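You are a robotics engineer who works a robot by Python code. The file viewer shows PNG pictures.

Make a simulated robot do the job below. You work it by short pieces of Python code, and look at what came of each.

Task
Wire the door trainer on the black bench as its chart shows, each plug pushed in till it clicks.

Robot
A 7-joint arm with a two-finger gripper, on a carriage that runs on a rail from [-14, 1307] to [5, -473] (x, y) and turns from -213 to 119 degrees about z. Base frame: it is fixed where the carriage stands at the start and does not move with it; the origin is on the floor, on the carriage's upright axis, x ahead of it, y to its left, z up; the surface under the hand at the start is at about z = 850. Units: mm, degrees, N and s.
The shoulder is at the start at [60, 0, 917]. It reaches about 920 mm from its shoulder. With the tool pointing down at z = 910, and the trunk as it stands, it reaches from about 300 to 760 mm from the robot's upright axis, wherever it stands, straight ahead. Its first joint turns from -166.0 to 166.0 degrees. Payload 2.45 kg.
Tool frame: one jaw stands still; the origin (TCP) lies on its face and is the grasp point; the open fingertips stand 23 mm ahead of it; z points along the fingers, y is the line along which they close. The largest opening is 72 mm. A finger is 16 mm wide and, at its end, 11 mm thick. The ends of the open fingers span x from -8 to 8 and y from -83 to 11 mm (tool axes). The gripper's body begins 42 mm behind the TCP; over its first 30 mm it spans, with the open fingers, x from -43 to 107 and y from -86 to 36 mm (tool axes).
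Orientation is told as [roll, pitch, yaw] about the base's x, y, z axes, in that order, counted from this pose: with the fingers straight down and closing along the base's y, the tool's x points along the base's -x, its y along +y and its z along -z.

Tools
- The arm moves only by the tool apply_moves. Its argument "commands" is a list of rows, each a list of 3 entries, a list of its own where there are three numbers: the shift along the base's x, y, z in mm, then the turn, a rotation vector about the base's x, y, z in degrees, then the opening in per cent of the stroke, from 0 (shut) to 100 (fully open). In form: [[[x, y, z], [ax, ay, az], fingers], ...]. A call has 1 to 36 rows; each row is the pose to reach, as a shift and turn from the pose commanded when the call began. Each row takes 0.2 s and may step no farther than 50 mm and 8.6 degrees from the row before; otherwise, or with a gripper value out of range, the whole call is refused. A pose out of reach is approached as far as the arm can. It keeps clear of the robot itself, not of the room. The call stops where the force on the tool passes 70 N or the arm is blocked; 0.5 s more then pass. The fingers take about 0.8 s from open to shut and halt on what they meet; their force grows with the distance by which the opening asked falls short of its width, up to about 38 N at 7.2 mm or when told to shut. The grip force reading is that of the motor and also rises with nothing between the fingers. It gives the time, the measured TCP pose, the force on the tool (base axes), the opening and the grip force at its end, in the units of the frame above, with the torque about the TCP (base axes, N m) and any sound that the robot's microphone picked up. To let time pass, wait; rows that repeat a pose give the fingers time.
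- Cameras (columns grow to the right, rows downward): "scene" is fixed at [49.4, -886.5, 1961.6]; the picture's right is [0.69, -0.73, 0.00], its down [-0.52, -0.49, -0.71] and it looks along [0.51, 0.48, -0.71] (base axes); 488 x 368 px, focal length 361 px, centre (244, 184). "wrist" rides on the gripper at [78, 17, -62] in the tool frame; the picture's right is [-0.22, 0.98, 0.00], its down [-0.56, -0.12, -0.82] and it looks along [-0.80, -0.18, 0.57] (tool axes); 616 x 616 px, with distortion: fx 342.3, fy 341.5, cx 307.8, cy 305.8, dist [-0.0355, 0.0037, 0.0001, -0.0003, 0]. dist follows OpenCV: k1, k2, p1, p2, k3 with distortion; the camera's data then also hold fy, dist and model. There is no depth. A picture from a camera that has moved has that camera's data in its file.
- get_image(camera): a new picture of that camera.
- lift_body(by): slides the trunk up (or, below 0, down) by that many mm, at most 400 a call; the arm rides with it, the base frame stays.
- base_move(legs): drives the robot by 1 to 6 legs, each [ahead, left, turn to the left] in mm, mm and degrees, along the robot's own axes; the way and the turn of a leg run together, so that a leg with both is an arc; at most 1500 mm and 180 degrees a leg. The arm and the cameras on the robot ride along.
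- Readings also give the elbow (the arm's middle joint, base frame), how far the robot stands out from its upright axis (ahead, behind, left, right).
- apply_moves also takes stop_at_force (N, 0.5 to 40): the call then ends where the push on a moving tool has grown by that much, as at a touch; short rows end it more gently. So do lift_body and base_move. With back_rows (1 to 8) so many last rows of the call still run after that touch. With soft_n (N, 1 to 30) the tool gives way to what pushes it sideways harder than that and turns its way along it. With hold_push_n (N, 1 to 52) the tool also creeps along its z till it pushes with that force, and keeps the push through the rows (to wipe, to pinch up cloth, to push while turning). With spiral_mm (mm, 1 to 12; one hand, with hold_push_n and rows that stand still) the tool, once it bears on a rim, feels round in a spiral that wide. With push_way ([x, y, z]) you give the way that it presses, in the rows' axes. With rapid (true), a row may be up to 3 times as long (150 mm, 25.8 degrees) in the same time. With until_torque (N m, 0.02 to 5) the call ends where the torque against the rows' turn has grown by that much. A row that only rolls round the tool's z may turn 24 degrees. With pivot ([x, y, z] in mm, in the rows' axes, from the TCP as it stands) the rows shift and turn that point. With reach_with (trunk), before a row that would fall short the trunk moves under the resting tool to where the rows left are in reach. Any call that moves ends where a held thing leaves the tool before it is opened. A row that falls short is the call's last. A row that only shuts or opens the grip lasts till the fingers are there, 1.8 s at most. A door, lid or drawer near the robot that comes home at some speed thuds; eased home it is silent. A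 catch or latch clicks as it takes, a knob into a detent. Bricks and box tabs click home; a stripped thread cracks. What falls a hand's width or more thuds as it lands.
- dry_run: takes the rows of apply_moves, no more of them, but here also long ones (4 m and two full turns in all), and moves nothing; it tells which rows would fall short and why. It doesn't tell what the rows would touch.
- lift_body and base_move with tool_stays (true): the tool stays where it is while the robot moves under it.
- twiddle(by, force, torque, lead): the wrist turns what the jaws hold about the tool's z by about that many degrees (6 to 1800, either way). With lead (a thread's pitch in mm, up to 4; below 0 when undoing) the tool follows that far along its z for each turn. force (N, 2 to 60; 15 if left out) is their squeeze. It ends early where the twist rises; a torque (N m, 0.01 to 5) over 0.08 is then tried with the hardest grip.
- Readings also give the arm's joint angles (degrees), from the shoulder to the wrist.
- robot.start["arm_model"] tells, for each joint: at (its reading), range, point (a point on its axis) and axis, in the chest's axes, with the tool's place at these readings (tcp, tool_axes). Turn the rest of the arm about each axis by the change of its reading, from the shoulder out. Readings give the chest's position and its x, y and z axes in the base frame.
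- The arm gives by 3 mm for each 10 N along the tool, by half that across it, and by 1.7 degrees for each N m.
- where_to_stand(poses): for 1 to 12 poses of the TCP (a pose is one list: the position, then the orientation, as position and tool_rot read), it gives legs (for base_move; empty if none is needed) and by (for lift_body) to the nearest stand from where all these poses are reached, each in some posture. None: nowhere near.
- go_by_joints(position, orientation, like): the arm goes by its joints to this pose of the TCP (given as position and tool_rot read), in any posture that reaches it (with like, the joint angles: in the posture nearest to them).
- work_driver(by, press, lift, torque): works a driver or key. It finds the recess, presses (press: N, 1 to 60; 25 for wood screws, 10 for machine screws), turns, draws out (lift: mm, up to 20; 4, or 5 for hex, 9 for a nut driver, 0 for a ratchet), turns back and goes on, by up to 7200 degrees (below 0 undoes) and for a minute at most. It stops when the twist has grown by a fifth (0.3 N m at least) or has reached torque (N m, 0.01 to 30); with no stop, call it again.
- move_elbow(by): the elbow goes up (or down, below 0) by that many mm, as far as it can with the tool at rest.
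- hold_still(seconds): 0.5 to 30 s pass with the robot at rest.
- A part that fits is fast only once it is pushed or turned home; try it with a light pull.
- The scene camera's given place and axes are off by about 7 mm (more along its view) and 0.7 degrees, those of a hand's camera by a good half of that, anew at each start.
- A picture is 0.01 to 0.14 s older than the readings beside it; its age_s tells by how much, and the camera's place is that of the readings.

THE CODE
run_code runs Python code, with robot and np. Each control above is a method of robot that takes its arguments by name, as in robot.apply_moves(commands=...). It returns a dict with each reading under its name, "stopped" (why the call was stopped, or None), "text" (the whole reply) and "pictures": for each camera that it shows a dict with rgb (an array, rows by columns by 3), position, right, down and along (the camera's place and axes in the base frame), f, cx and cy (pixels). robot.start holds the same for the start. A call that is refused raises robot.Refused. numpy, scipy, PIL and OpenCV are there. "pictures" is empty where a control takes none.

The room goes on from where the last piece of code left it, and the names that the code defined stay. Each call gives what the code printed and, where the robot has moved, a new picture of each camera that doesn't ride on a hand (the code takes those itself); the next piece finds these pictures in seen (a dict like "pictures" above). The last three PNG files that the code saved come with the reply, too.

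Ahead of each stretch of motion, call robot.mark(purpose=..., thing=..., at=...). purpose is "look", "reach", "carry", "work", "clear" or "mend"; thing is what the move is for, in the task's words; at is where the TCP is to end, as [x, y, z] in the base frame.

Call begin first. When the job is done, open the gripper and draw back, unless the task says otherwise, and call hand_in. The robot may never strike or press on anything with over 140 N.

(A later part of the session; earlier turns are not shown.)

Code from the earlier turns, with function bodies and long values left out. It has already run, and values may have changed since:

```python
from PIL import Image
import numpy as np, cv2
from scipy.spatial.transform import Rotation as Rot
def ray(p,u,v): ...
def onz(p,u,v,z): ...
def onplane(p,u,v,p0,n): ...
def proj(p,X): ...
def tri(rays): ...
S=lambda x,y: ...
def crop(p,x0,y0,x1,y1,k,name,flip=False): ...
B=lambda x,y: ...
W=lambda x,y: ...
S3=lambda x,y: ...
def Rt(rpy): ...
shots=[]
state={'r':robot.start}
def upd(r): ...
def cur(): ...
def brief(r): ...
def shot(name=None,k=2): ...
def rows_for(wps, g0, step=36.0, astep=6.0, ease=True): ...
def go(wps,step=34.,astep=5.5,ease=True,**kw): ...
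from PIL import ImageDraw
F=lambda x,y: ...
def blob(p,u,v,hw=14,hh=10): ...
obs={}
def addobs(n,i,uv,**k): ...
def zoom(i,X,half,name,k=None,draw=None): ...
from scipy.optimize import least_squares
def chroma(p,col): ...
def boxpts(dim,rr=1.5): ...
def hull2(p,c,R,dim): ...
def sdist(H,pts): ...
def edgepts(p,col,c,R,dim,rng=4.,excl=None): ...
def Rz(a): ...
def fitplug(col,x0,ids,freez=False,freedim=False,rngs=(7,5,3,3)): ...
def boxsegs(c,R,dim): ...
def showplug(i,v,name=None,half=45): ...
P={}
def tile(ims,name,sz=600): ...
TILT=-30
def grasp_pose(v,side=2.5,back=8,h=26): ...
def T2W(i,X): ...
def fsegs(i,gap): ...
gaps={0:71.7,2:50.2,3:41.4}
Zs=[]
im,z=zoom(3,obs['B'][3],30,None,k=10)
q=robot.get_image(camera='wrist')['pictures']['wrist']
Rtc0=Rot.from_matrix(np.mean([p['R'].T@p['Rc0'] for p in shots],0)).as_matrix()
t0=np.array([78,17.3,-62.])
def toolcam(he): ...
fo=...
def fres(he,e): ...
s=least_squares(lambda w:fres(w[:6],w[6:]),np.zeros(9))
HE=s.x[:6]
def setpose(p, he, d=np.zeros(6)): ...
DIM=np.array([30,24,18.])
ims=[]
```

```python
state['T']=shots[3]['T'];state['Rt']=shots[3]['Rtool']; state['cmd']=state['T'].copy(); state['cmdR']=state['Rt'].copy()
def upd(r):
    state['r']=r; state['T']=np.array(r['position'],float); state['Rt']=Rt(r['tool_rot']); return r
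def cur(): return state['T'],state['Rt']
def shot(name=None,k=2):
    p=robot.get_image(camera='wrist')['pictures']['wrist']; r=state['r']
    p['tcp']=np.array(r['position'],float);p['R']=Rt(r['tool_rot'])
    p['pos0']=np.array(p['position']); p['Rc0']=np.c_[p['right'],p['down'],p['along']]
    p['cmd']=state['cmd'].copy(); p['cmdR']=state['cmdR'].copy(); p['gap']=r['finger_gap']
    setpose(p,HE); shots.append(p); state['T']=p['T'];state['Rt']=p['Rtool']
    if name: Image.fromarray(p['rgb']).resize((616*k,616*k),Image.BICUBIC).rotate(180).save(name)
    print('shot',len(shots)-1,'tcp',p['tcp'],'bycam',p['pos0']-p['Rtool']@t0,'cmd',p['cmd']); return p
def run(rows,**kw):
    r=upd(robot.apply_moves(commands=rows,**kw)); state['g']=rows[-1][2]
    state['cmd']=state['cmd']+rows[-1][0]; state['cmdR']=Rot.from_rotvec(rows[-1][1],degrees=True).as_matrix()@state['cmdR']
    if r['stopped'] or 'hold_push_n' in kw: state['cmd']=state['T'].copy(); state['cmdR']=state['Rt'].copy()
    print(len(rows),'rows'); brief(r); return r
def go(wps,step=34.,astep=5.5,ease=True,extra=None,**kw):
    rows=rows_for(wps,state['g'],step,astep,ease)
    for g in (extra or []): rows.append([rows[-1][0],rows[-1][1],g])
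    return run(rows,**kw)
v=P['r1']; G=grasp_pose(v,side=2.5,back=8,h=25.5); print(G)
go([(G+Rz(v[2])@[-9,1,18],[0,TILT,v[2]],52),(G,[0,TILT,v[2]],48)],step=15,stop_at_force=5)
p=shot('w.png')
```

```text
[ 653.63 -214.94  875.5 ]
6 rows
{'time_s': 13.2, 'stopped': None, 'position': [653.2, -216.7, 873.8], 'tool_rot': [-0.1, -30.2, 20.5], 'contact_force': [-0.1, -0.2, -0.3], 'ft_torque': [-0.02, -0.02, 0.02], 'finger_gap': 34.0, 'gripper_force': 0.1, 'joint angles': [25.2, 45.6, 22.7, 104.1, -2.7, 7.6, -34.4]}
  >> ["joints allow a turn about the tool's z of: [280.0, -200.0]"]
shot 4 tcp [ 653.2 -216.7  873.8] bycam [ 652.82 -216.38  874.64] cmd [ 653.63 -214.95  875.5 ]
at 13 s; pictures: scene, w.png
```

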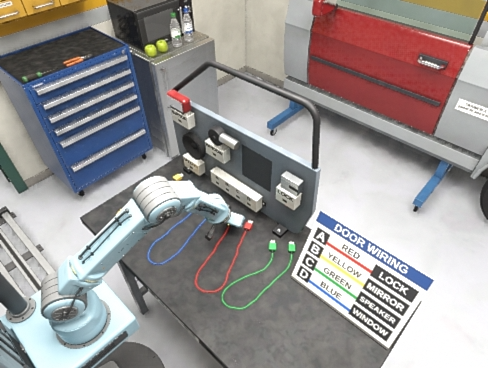

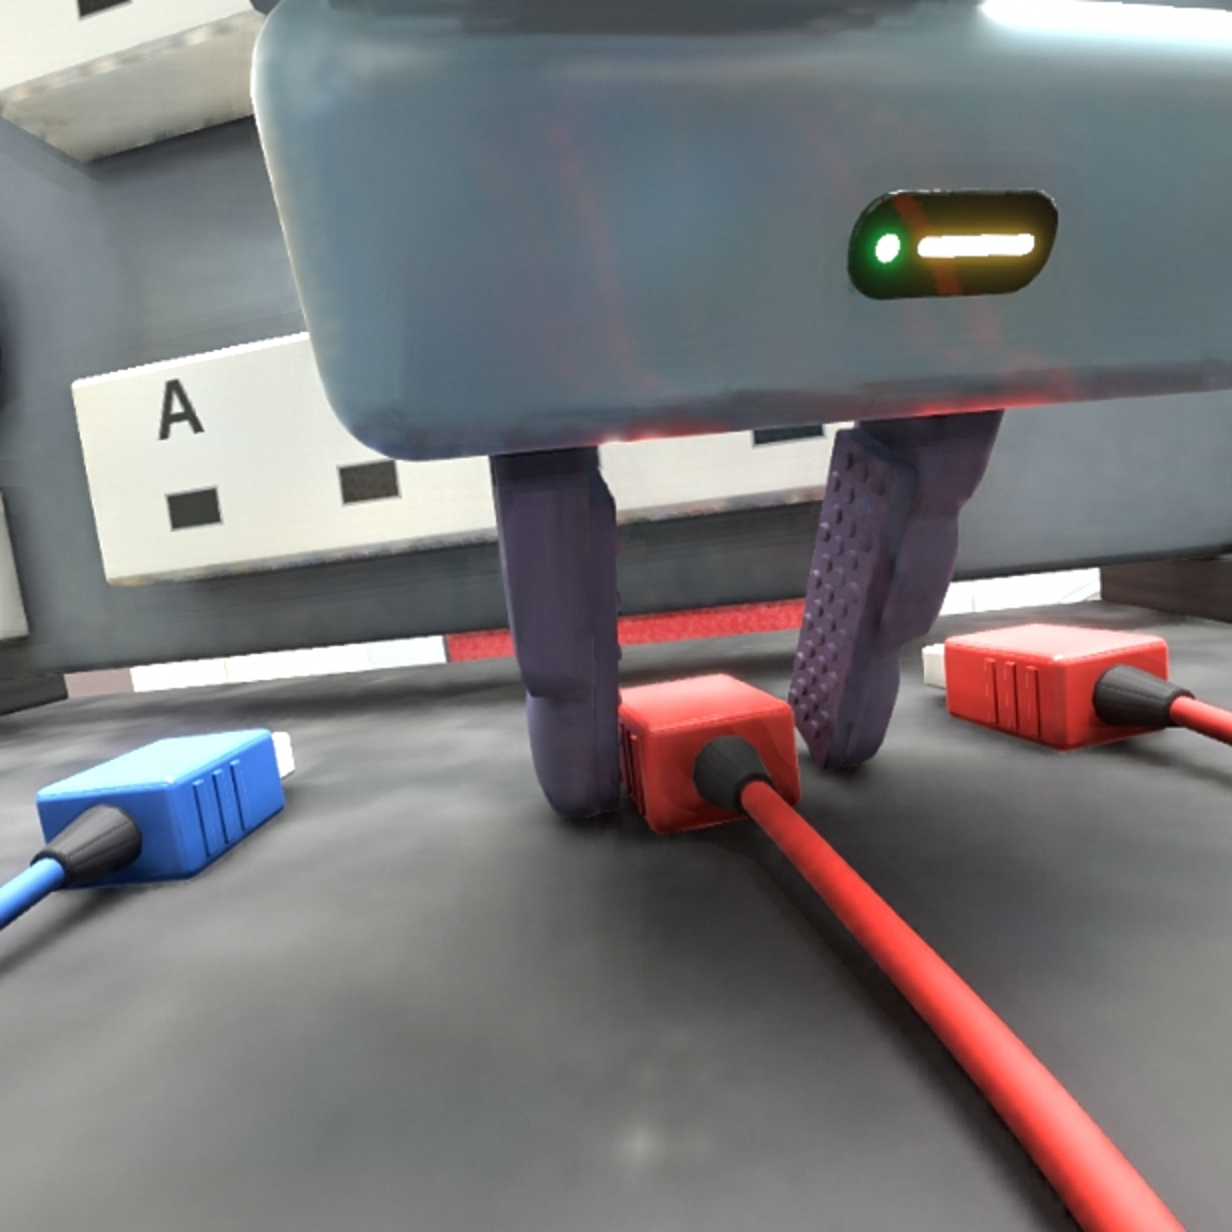

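```python
r=run([[[0,0,0],[0,0,0],0]])
p=shot()
robot.mark(purpose='carry',thing='red plug to socket A',at=[700,-67,935])
T,_=cur()
go([(T+[-2,3,28],[0,TILT,19],0),([655,-165,925],[0,TILT,8],0),([665,-108,932],[0,TILT,0],0)],step=26)
p=shot('w.png')
```

```text
1 rows
{'time_s': 13.9, 'stopped': None, 'position': [653.2, -216.7, 873.8], 'tool_rot': [-0.1, -30.2, 20.5], 'contact_force': [0.0, -0.4, 0.9], 'ft_torque': [-0.02, 0.01, 0.01], 'finger_gap': 22.9, 'gripper_force': 38.0, 'joint angles': [25.2, 45.6, 22.7, 104.1, -2.7, 7.6, -34.4]}
  >> ['mean force: [-0.06, -0.12, 0.01]', "joints allow a turn about the tool's z of: [280.0, -200.0]"]
shot 5 tcp [ 653.2 -216.7  873.8] bycam [ 652.82 -216.28  874.64] cmd [ 653.63 -214.95  875.5 ]
8 rows
{'time_s': 15.8, 'stopped': None, 'position': [665.6, -105.3, 934.8], 'tool_rot': [0.2, -30.1, 0.0], 'contact_force': [-0.5, 0.5, -0.4], 'ft_torque': [-0.03, -0.01, -0.02], 'finger_gap': 22.9, 'gripper_force': 38.1, 'joint angles': [-12.2, 37.9, -8.4, 102.1, 7.4, 12.2, -6.0]}
  >> ["joints allow a turn about the tool's z of: [240.0, -230.0]"]
shot 6 tcp [ 665.6 -105.3  934.8] bycam [ 666.06 -106.53  935.3 ] cmd [ 665.62 -106.46  933.28]
at 16 s; pictures: scene, w.png
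```

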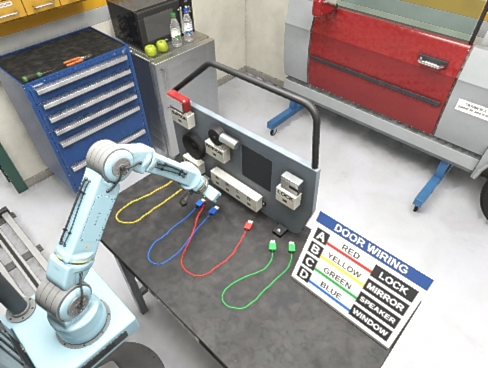

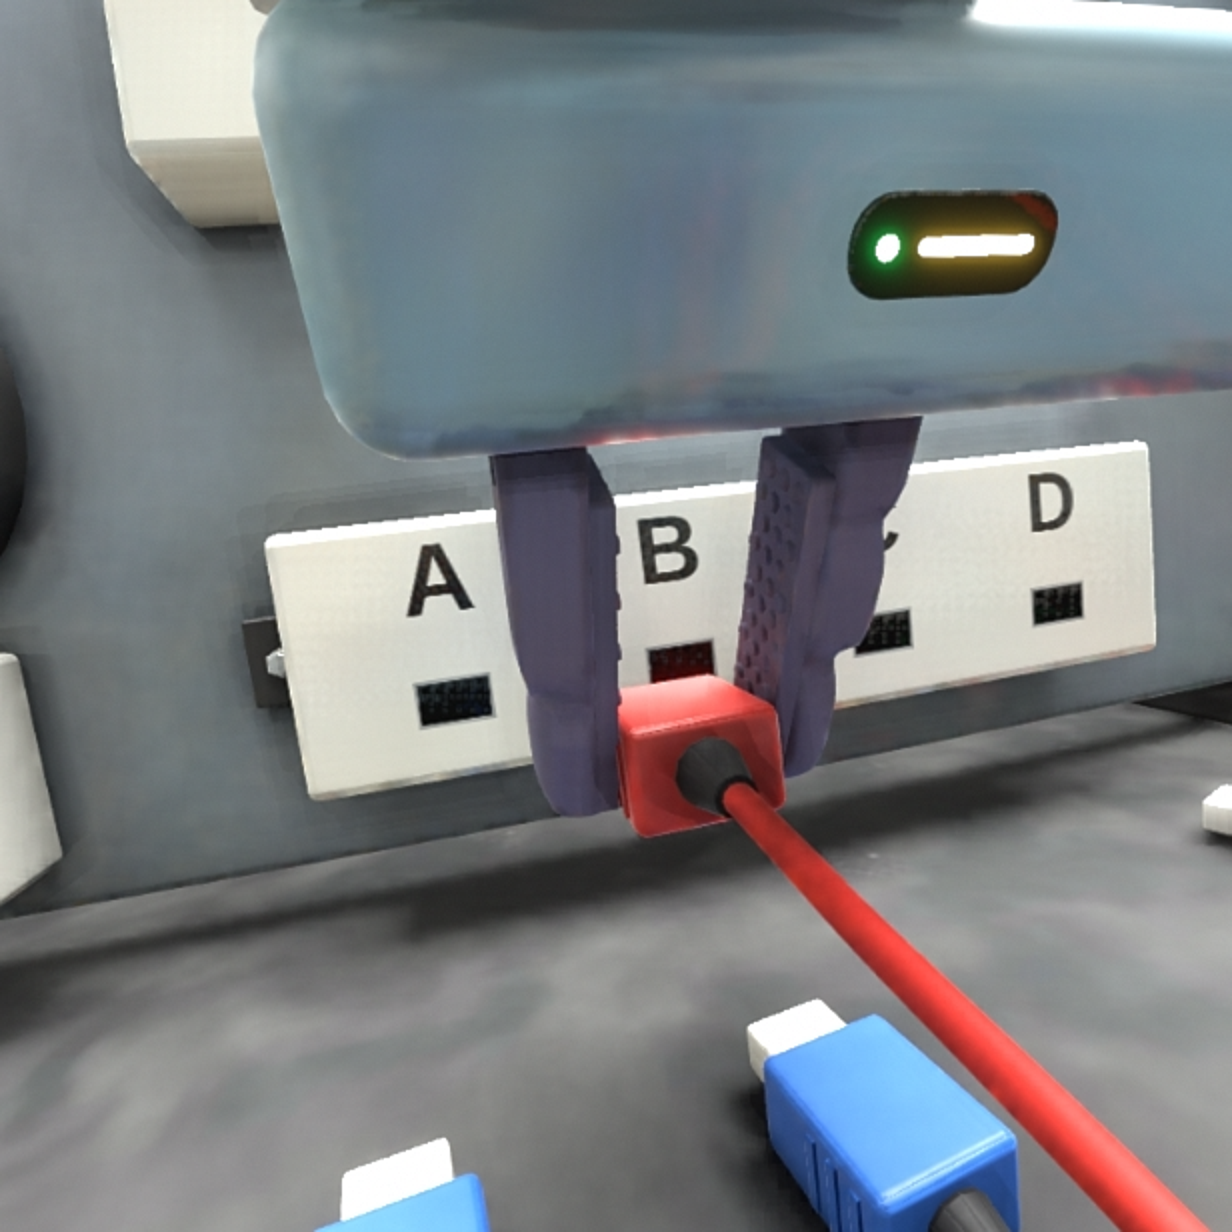

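```python
addobs('A',4,F(194,509),hw=26,hh=20);addobs('B',4,F(369,482),hw=26,hh=16)
addobs('A',6,F(455,700),hw=30,hh=22);addobs('D',6,F(1057,603),hw=24,hh=18)
others=['WINDOW','SPEAKER']
def sockpos(w,n):
    # w: x,y,z of A, yaw, spacing, then (dx,dy,dz) of the others in the door's axes
    R=Rz(w[3])
    if n in 'ABCD': return w[:3]+R@[0,-w[4]*'ABCD'.index(n),0]
    k=5+3*others.index(n); return w[:3]+R@w[k:k+3]
O0={'WINDOW':[0,6,150],'SPEAKER':[0,168,-20],'MIRROR':[0,198,210],'LOCK':[0,-338,145]}
def ba(sig=.7,sang=.08,verbose=True):
    global HE,WD
    ids=sorted({i for n in obs for i in obs[n] if i>0})
    w0=np.r_[737,-77,918,0,58.5,np.concatenate([O0[n] for n in others])]; nw=len(w0)
    def res(x):
        w=x[:nw];he=x[nw:nw+6];e=x[nw+6:nw+9];D=x[nw+9:].reshape(-1,6);out=[fres(he,e)*np.r_[np.full(12,.6),np.ones(9)]]
        for i,d in zip(ids,D):
            setpose(shots[i],he,d); out.append(d[:3]/sig);out.append(d[3:]/sang)
            for n in obs:
                if i in obs[n]: out.append((proj(shots[i],sockpos(w,n))[0]-obs[n][i])/.3)
        out.append(w[5::3]/2.)
        return np.concatenate(out)
    s=least_squares(res,np.r_[w0,HE,np.zeros(3+6*len(ids))]); res(s.x)
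    WD=s.x[:nw];HE=s.x[nw:nw+6]; sd=np.sqrt(np.diag(np.linalg.inv(s.jac.T@s.jac)))
    if verbose:
        print('door',WD,'\n sd',sd[:nw],'\nHE',HE,sd[nw:nw+6],'cost',s.cost.round(1))
        for i,d in list(zip(ids,s.x[nw+9:].reshape(-1,6)))[-6:]:
            p=shots[i];print(i,d,'T',p['T'],'cmd',p.get('cmd'),{n:(proj(p,sockpos(WD,n))[0]-obs[n][i]).round(1).tolist() for n in obs if i in obs[n]})
    for i,p in enumerate(shots):
        if i not in ids: setpose(p,HE)
    state['T']=shots[-1]['T'];state['Rt']=shots[-1]['Rtool']
ba()
setpose(shots[5],HE,np.r_[shots[4]['T']-shots[5]['T'],0,0,0])
for n,ids in(('r1',[3,4]),('r2',[3,4]),('b2',[3,4,6])):
    fitplug(n[0],P[n],ids,freez=True,freedim=True,rngs=(3,2,2))
zoom(6,F(700,750),60,'a.png');zoom(6,F(870,1100),90,'b.png')
Image.fromarray(seen['scene']['rgb'][160:320,100:320]).resize((1320,960),Image.BICUBIC).save('c.png')
```

```text
A 4 [518.46 361.03] 444.5
B 4 [428.46 376.6 ] 624.1
A 6 [388.16 265.09] 746.3
D 6 [ 86.64 313.49] 418.8
door [735.68 -78.67 919.8    1.02  58.03  -0.44   3.37 150.15   0.   161.15 -14.88] 
 sd [1.29 0.73 0.64 0.28 0.23 1.14 0.85 0.63 2.   2.48 0.86] 
HE [-0.81 -1.2  -1.45 -0.6   0.02  0.2 ] [0.59 0.46 0.81 0.09 0.15 0.11] cost 34.7
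1 [-0.4   0.34 -0.13  0.01  0.02  0.05] T [ 369.6  -406.53  999.37] cmd None {'D': [-0.1, -0.1], 'C': [0.0, -0.0], 'B': [0.2, -0.0]}
2 [-0.02 -0.66 -0.07  0.01  0.01 -0.03] T [ 479.58 -299.42  986.92] cmd None {'C': [-0.2, -0.0], 'B': [-0.0, -0.0], 'A': [0.2, -0.1], 'WINDOW': [-0.1, 0.1], 'SPEAKER': [0.0, 0.0]}
3 [-0.71 -0.87  0.02 -0.03 -0.01  0.01] T [ 616.51 -228.3   917.55] cmd None {'D': [-0.1, 0.1], 'B': [-0.3, 0.0], 'A': [0.3, -0.1], 'WINDOW': [0.1, -0.0]}
4 [ 0.59  1.85  0.65  0.1  -0.   -0.02] T [ 653.6  -214.7   874.87] cmd [ 653.63 -214.95  875.5 ] {'B': [0.7, -0.8], 'A': [-0.5, 0.9]}
6 [ 0.55 -0.66 -0.48  0.02  0.01  0.  ] T [ 666.38 -106.58  934.57] cmd [ 665.62 -106.46  933.28] {'D': [0.1, -0.1], 'A': [-0.1, 0.0]}
r [ 677.92 -223.79   19.13  845.44   34.21   25.64   18.48] rms 0.27 [79, 190]
r [ 697.67 -293.1    21.03  847.33   30.     25.06   18.07] rms 0.51 [122, 120]
b [ 652.01 -136.69   11.34  849.91   30.57   23.49   17.13] rms 1.05 [143, 208, 230]
at 16 s; pictures: a.png, b.png, c.png
```

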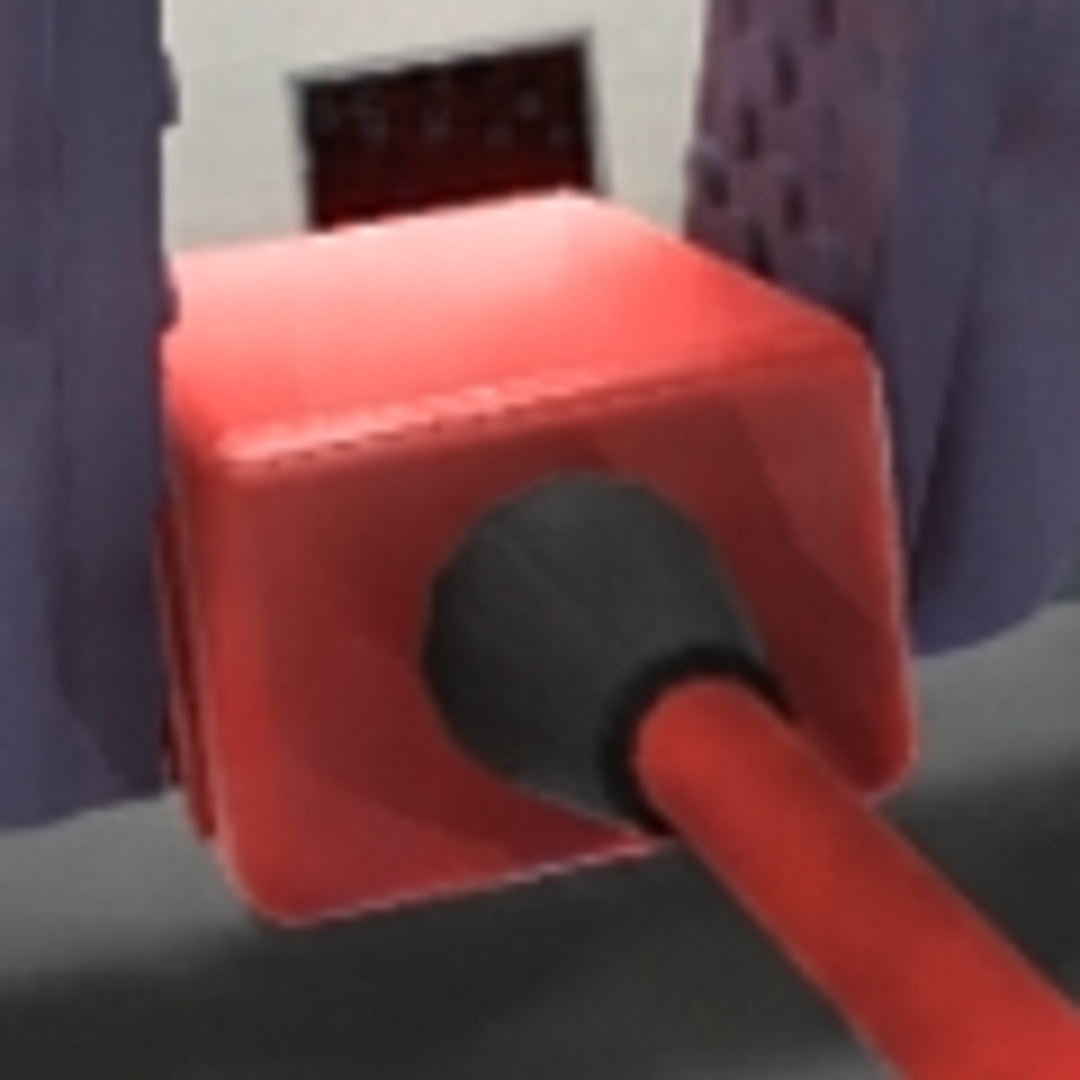

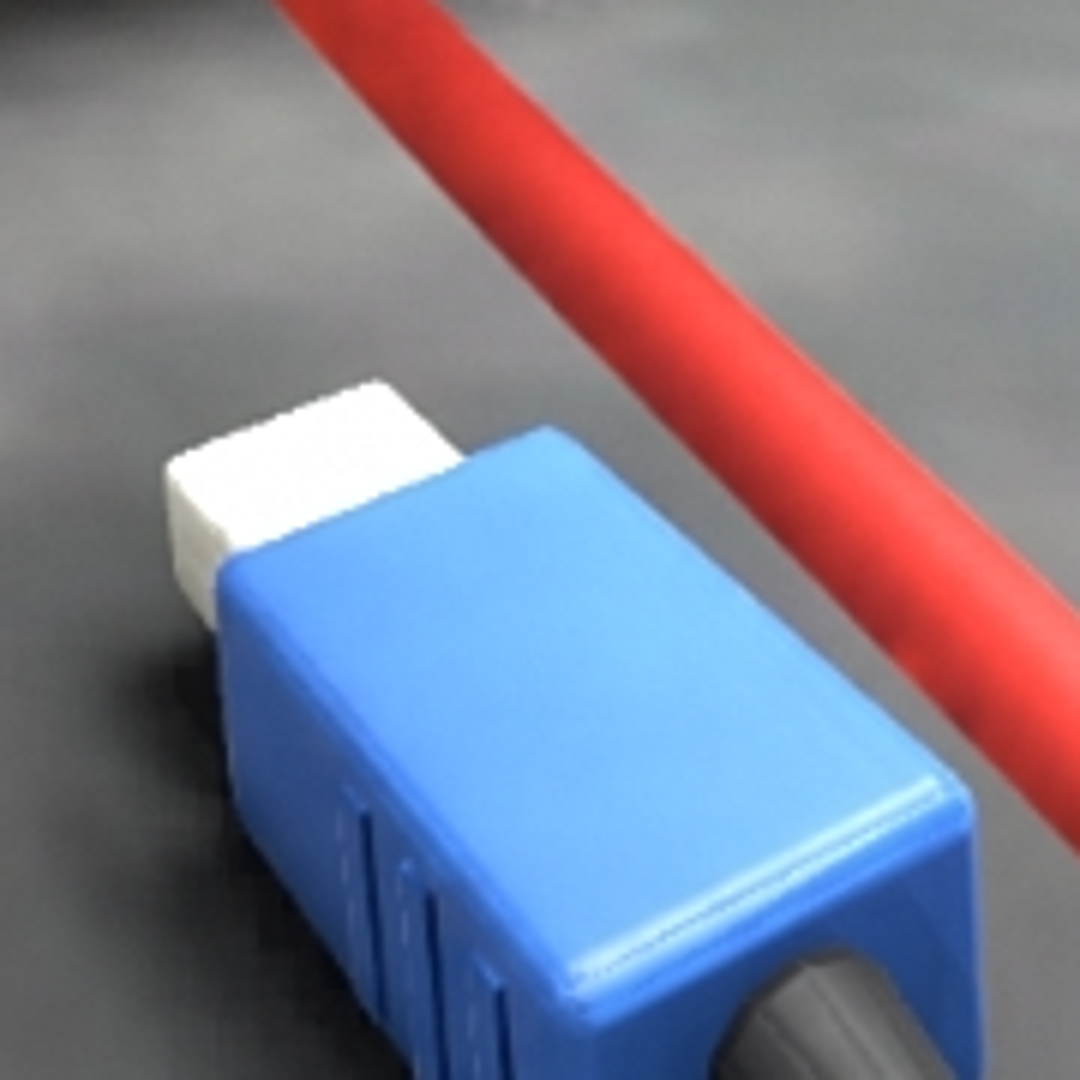

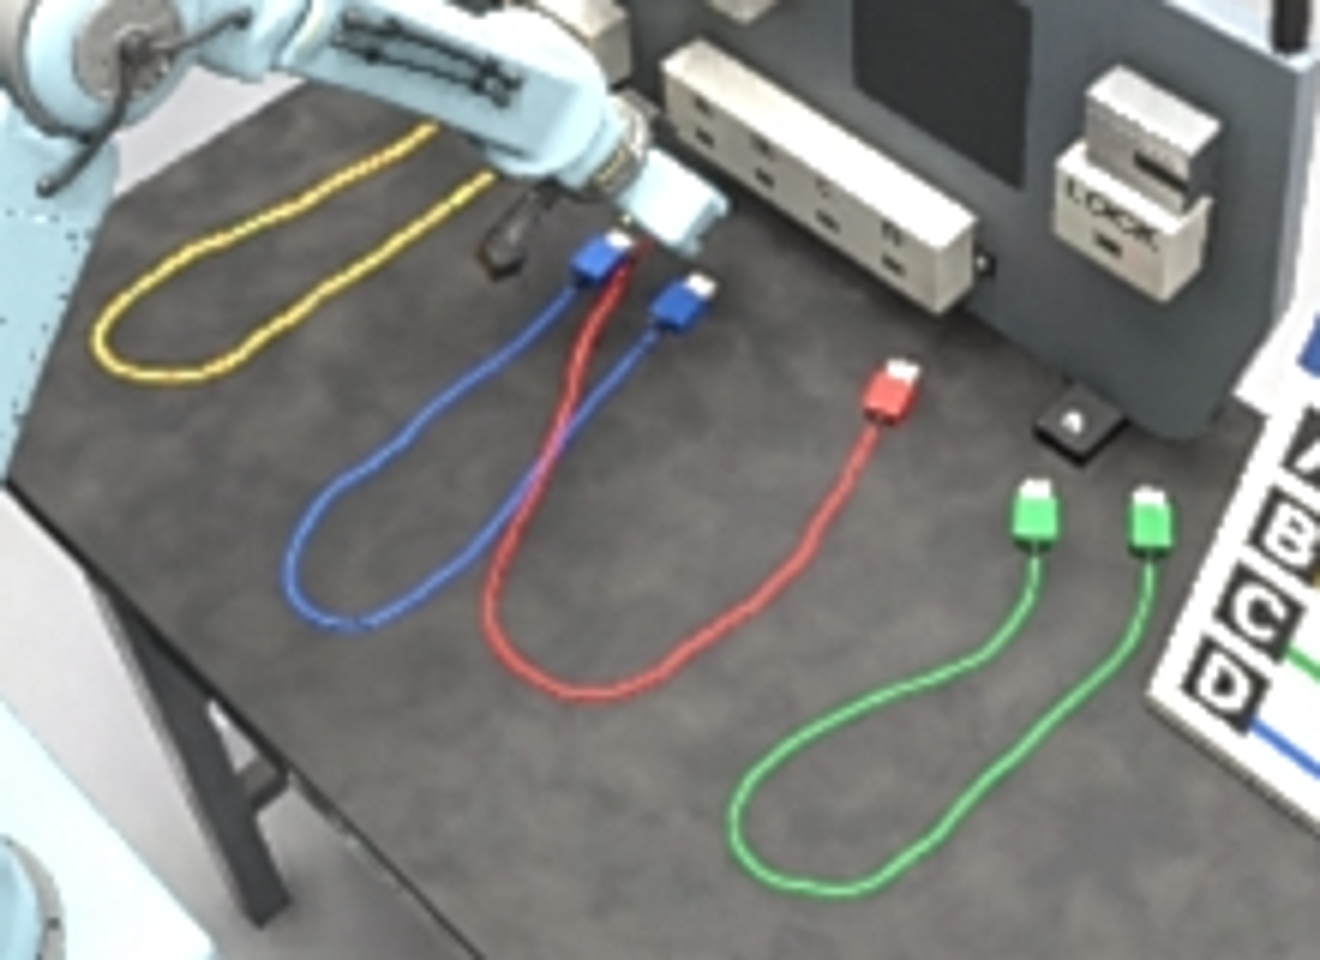

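```python
for n in('B',):
    obs[n].pop(4,None)
addobs('B',4,F(369,482),hw=19,hh=12)
ba()
RP0=(Rt([0,TILT,0])).T   # plug axes in the tool frame, nominal
def fithand(i,col,x0=None,freedim=False,freeang=(1,),name=None,rngs=(9,6,4,3)):
    p=toolcam(HE); p['rgb']=shots[i]['rgb']
    # v: offset of the plug's middle from the TCP in plug axes, roll/pitch/yaw, dims
    v=np.r_[8,-11.6,-16.,0,0,0,DIM] if x0 is None else np.array(x0,float)
    free=[0,1,2]+[3+k for k in freeang]+([6,7,8] if freedim else []); v0=v.copy()
    un=lambda v:(RP0@v[:3],RP0@Rot.from_euler('xyz',v[3:6],degrees=True).as_matrix(),v[6:9])
    for rng in rngs:
        E=edgepts(p,col,*un(v),rng=rng,excl=lambda q:q[0]>301)
        def res(w):
            u=v.copy();u[free]=w
            return np.r_[sdist(hull2(p,*un(u)),E),(u[6:9]-DIM)*[2,6,.5],u[3:6]*.7]
        s=least_squares(res,v[free],loss='soft_l1',f_scale=.5); v[free]=s.x
    print('inhand',v,'rms',np.sqrt(np.mean(s.fun**2)).round(2),len(E))
    c,R,dim=un(v); shots.append(p)
    segs=boxsegs(c,R,dim)+[[R@[-dim[0]/2,5.5*np.cos(a),5.5*np.sin(a)]+c for a in np.linspace(0,6.3,30)],[R@[-dim[0]/2-t,0,0]+c for t in(0,40)]]
    im,_=zoom(-1,c,62,None,draw=segs); shots.pop()
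    u,vv=proj(p,c)[0];x0_=int(u-62);y0_=int(vv-62);k=im.size[0]//124; d=ImageDraw.Draw(im)
    for q in E:
        x,y=im.size[0]-(q[0]-x0_+.5)*k,im.size[1]-(q[1]-y0_+.5)*k; d.ellipse([x-1.5,y-1.5,x+1.5,y+1.5],fill=(0,255,255))
    if name: im.save(name)
    return v
fithand(5,'r',freedim=True,name='a.png');fithand(6,'r',freedim=True,name='b.png')
fithand(6,'r',freedim=True,freeang=(0,1,2));fithand(6,'r',freeang=(0,1,2));fithand(6,'r',freeang=())
```

```text
B 4 [430.88 374.7 ] 532.9
door [736.38 -77.53 919.77   0.72  58.17  -0.47   3.46 150.61  -0.   163.12 -15.33] 
 sd [1.3  0.73 0.65 0.28 0.23 1.14 0.86 0.63 2.   2.52 0.86] 
HE [-0.46 -1.09 -2.01 -0.63  0.07  0.15] [0.59 0.46 0.82 0.09 0.15 0.11] cost 14.8
1 [-0.34  0.34 -0.2   0.01  0.02  0.05] T [ 369.67 -406.53  999.3 ] cmd None {'D': [-0.1, -0.1], 'C': [0.0, -0.0], 'B': [0.1, 0.0]}
2 [ 0.17 -0.49  0.03  0.03  0.01 -0.04] T [ 479.77 -299.25  987.01] cmd None {'C': [-0.0, -0.1], 'B': [-0.0, -0.0], 'A': [0.0, 0.0], 'WINDOW': [-0.1, 0.1], 'SPEAKER': [-0.0, 0.0]}
3 [-0.12 -0.31 -0.1  -0.02 -0.01  0.  ] T [ 617.11 -227.74  917.43] cmd None {'D': [-0.0, -0.0], 'B': [-0.2, 0.0], 'A': [0.1, 0.0], 'WINDOW': [0.1, -0.0]}
4 [-0.17  0.42  0.74  0.02 -0.02  0.01] T [ 652.84 -216.12  874.96] cmd [ 653.63 -214.95  875.5 ] {'B': [0.1, -0.1], 'A': [-0.1, 0.1]}
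6 [ 0.45  0.04 -0.46  0.06  0.01  0.01] T [ 666.28 -105.87  934.59] cmd [ 665.62 -106.46  933.28] {'D': [0.0, -0.2], 'A': [-0.0, 0.1]}
inhand [ 10.32 -11.78 -17.09   0.    -1.06   0.    31.02  23.96  17.07] rms 0.26 150
inhand [ 10.01 -11.72 -17.1    0.    -1.1    0.    30.54  23.97  17.01] rms 0.46 120
inhand [  9.62 -11.56 -17.01  -0.85  -1.2    0.46  30.16  23.98  16.81] rms 0.18 125
inhand [ 11.54 -12.36 -17.84   1.15   0.28   0.15  30.    24.    18.  ] rms 0.41 130
inhand [ 12.35 -12.71 -18.06   0.     0.     0.    30.    24.    18.  ] rms 0.48 127
at 16 s; pictures: a.png, b.png
```

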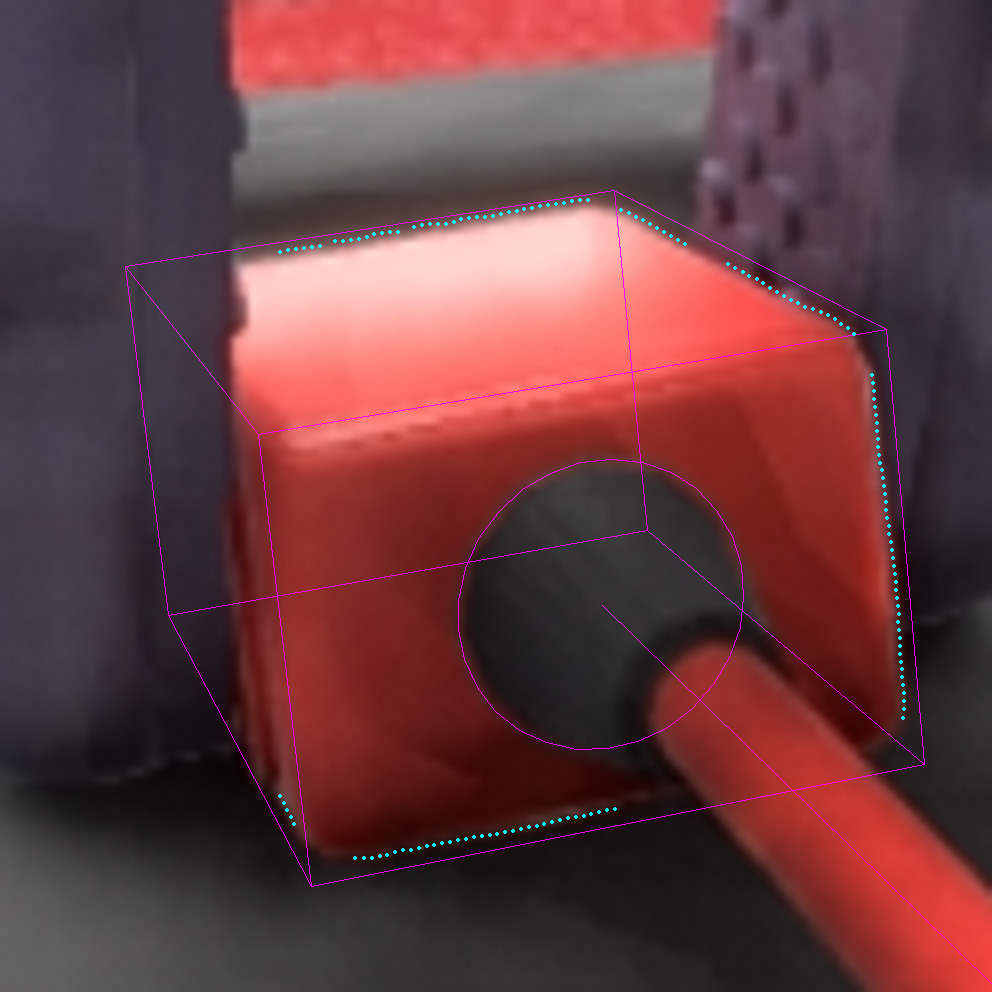

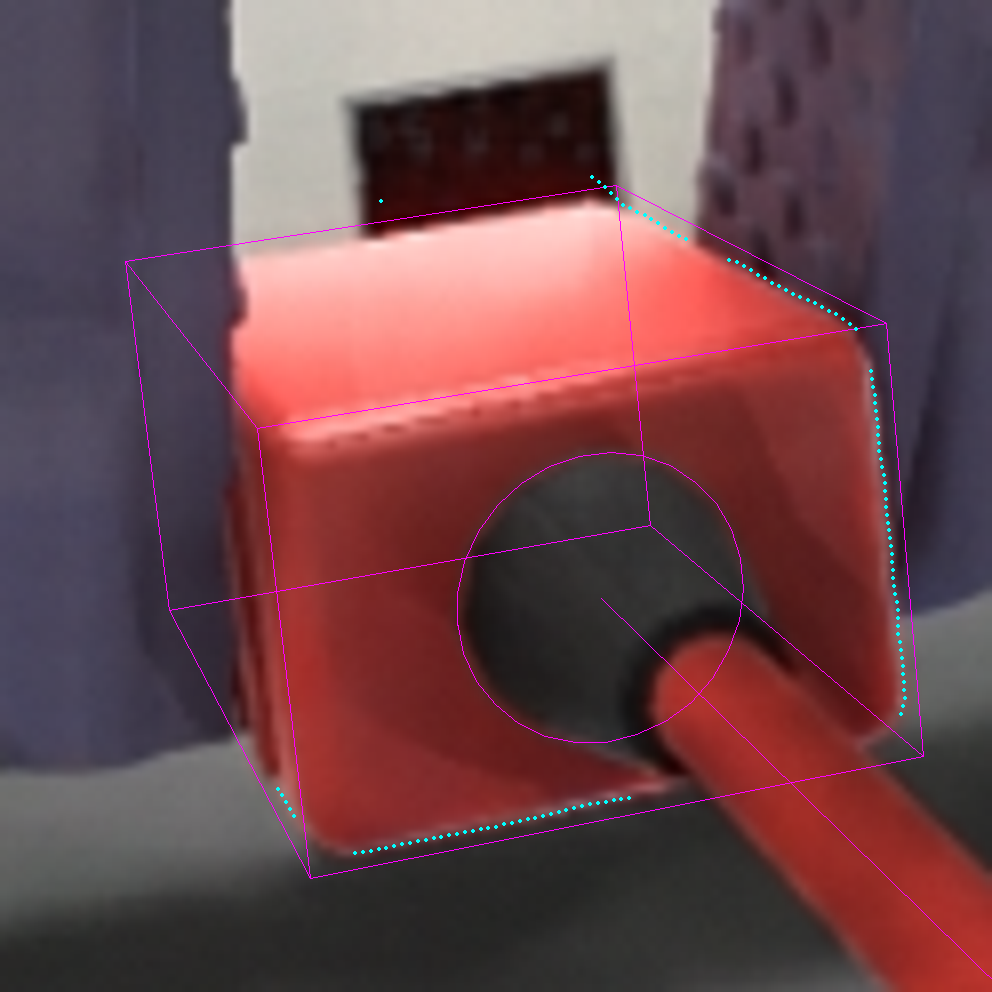

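```python
DIM=np.array([30,24,17.]);ZT=849.6
vb=fitplug('b',P['b2'],[6],freez=True,rngs=(4,3,2));vb1=fitplug('b',P['b1'],[4],rngs=(4,3,2))
def shownose(i,v,half,NL=12,NW=16,NH=9):
    c=np.array([v[0],v[1],v[3]+v[6]/2]);R=Rz(v[2]);cn=c+R@[15+NL/2,0,0]
    return zoom(i,c+R@[12,0,0],half,None,draw=boxsegs(c,R,v[4:7])+boxsegs(cn,R,[NL,NW,NH]))[0]
vg=fitplug('g',P['g1'],[2]);vb3=fitplug('b',P['b2'],[4],freez=True,rngs=(4,3,2));vr=fitplug('r',P['r2'],[4],freez=True,rngs=(4,3,2))
A=sockpos(WD,'A')
im=zoom(6,A,30,None,draw=[[A+Rz(WD[3])@[0,a*8,b*4.5] for a,b in((1,1),(1,-1),(-1,-1),(-1,1),(1,1))]])[0]
tile([shownose(6,vb,60),shownose(2,vg,30),shownose(4,vb3,45),shownose(4,vr,45),im],'a.png')
```

```text
b [ 643.46 -133.46   10.92  857.56   30.     24.     17.  ] rms 1.29 [234]
Traceback (most recent call last):
  File "code16", line 3, in <module>
    vb=fitplug('b',P['b2'],[6],freez=True,rngs=(4,3,2));vb1=fitplug('b',P['b1'],[4],rngs=(4,3,2))
                                                            ~~~~~~~^^^^^^^^^^^^^^^^^^^^^^^^^^^^^^
  File "code7", line 54, in fitplug
    s=least_squares(res,v[free],loss='soft_l1',f_scale=.5,diff_step=None,x_scale=1.); v[free]=s.x
  File "code7", line 53, in res
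    return np.concatenate([sdist(hull2(shots[i],*un(u)),E[i]) for i in ids if len(E[i])])
           ~~~~~~~~~~~~~~^^^^^^^^^^^^^^^^^^^^^^^^^^^^^^^^^^^^^^^^^^^^^^^^^^^^^^^^^^^^^^^^
ValueError: need at least one array to concatenate
at 16 s; pictures: none, as the robot has not moved
```

```python
def shownose(i,v,half,NL=12,NW=16,NH=9):
    c=np.array([v[0],v[1],v[3]+v[6]/2]);R=Rz(v[2]);cn=c+R@[15+NL/2,0,0]
    return zoom(i,c+R@[12,0,0],half,None,draw=boxsegs(c,R,v[4:7])+boxsegs(cn,R,[NL,NW,NH]))[0]
vb=fitplug('b',[652,-136,8],[6],freez=True,rngs=(7,5,4,3,2,2))
vg=fitplug('g',P['g1'],[2]);vb3=fitplug('b',P['b2'],[4],freez=True,rngs=(4,3,2));vr=fitplug('r',P['r2'],[4],freez=True,rngs=(4,3,2))
A=sockpos(WD,'A')
im=zoom(6,A,30,None,draw=[[A+Rz(WD[3])@[0,a*8,b*4.5] for a,b in((1,1),(1,-1),(-1,-1),(-1,1),(1,1))]])[0]
tile([shownose(6,vb,75),shownose(2,vg,30),shownose(4,vb3,60),shownose(4,vr,55),im],'a.png')
```

```text
b [ 631.33 -128.54   -2.08  868.21   30.     24.     17.  ] rms 1.65 [236]
g [ 684.64 -423.45   39.35  849.6    30.     24.     17.  ] rms 0.53 [92]
b [ 652.13 -136.23    9.53  849.4    30.     24.     17.  ] rms 0.64 [187]
r [ 692.35 -291.83   20.73  849.19   30.     24.     17.  ] rms 0.47 [160]
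at 16 s; pictures: a.png
```

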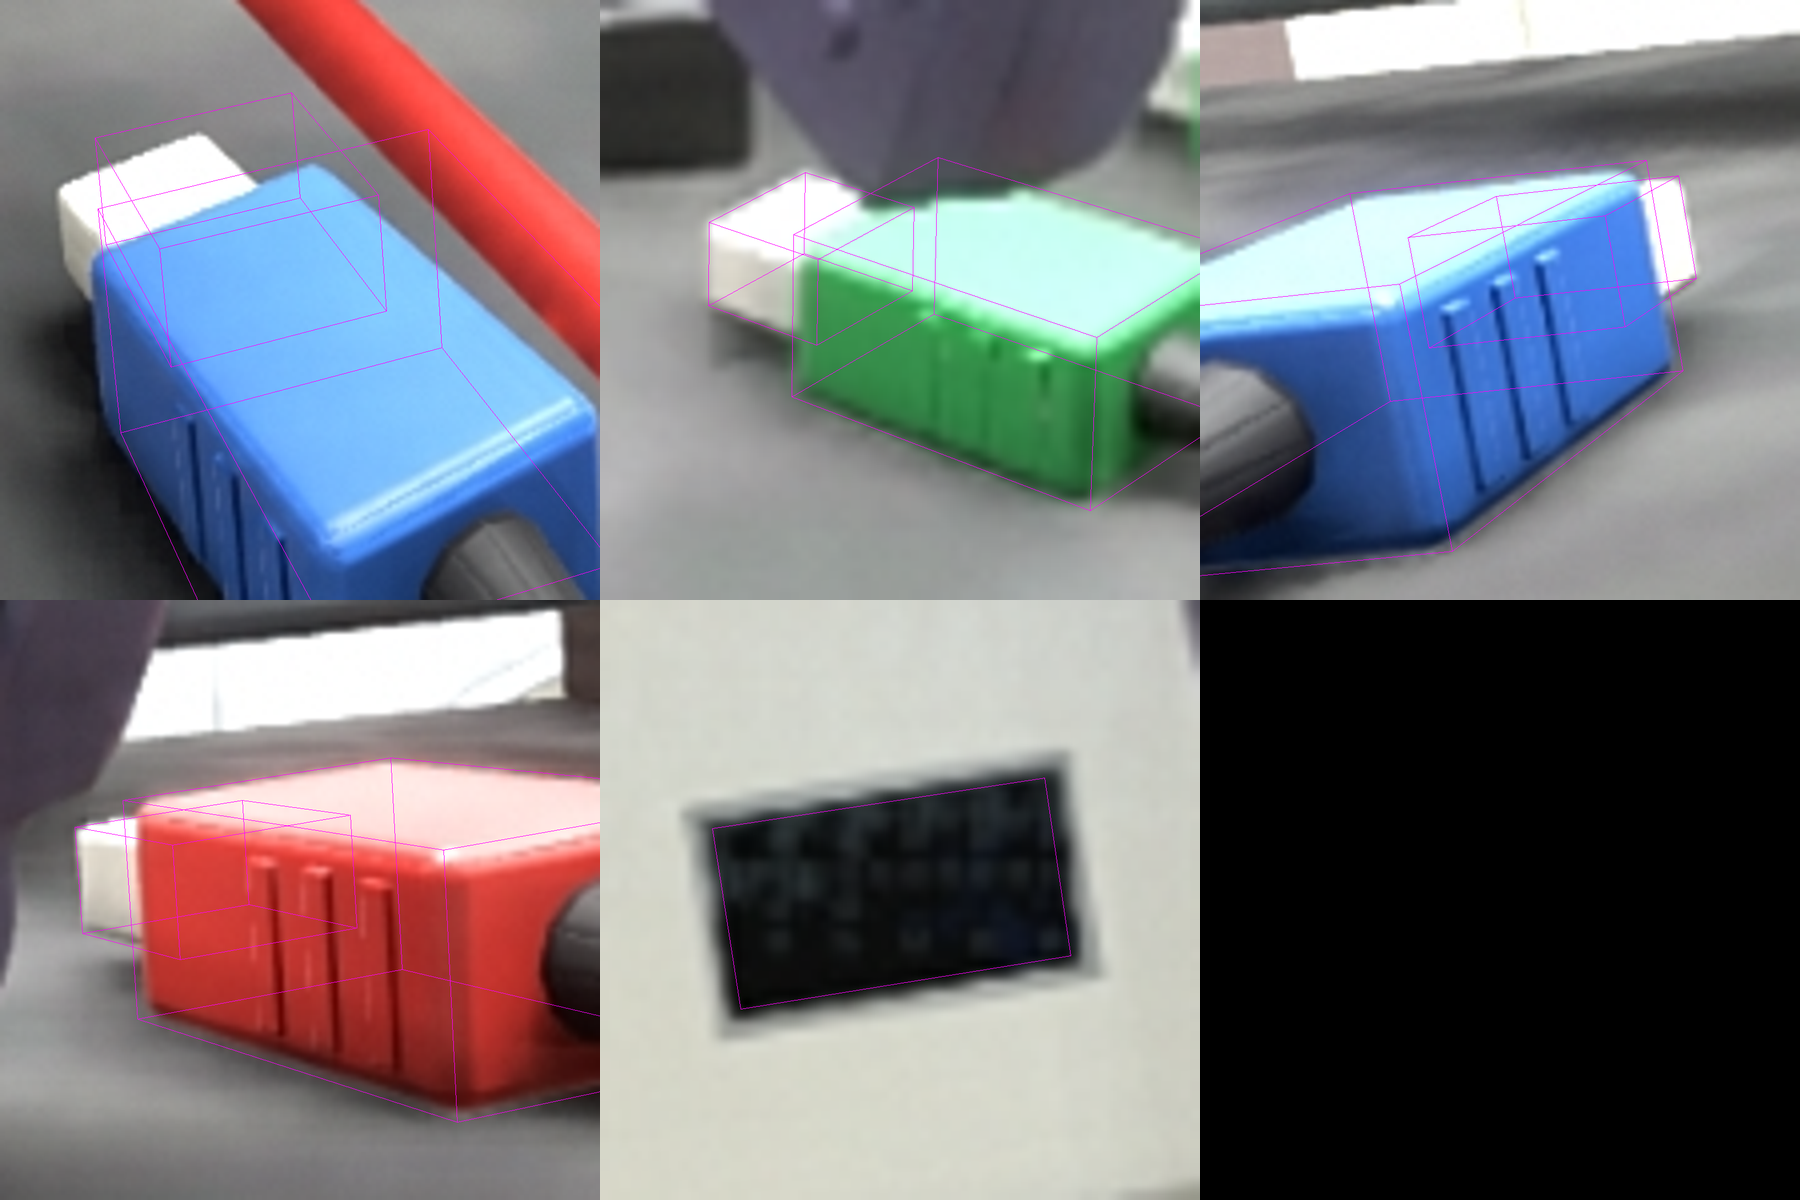

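```python
hv=fithand(6,'r',x0=[10,-11.7,-17,0,0,0,30,24,17],rngs=(3,3))
def tip_off(hv):  # nose tip from the TCP, tool frame
    return RP0@(hv[:3]+Rot.from_euler('xyz',hv[3:6]*[1,.6,1],degrees=True).as_matrix()@[27,0,0])
def target(n,hv,back):
    rpy=[0,TILT-hv[4]*.5,WD[3]]
    return sockpos(WD,n)-Rz(WD[3])@[back,0,0]-Rt(rpy)@tip_off(hv),rpy
def tiperr(n,hv):
    T,R=cur(); return Rz(WD[3]).T@(T+R@tip_off(hv)-sockpos(WD,n))
X,rpy=target('A',hv,10);print(X,rpy)
go([(X+[-9,-5,0],rpy,0),(X,rpy,0)],step=16)
p=shot('w.png');print(tiperr('A',hv))
```

```text
inhand [  9.73 -11.71 -17.15   0.    -0.81   0.    30.    24.    17.  ] rms 0.17 122
[689.63 -66.4  936.95] [0, np.float64(-29.59691684407707), np.float64(0.7151774203242639)]
5 rows
{'time_s': 17.4, 'stopped': None, 'position': [688.9, -69.9, 935.1], 'tool_rot': [-0.2, -29.7, 0.6], 'contact_force': [0.4, 0.0, -0.1], 'ft_torque': [0.02, 0.05, -0.02], 'finger_gap': 22.9, 'gripper_force': 37.9, 'joint angles': [-18.0, 41.1, -12.0, 95.4, 6.2, 17.4, -3.7]}
  >> ["joints allow a turn about the tool's z of: [240.0, -220.0]"]
shot 7 tcp [688.9 -69.9 935.1] bycam [689.72 -68.64 935.28] cmd [688.97 -66.98 935.64]
[-10.38  -3.03  -1.69]
at 17 s; pictures: scene, w.png
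```

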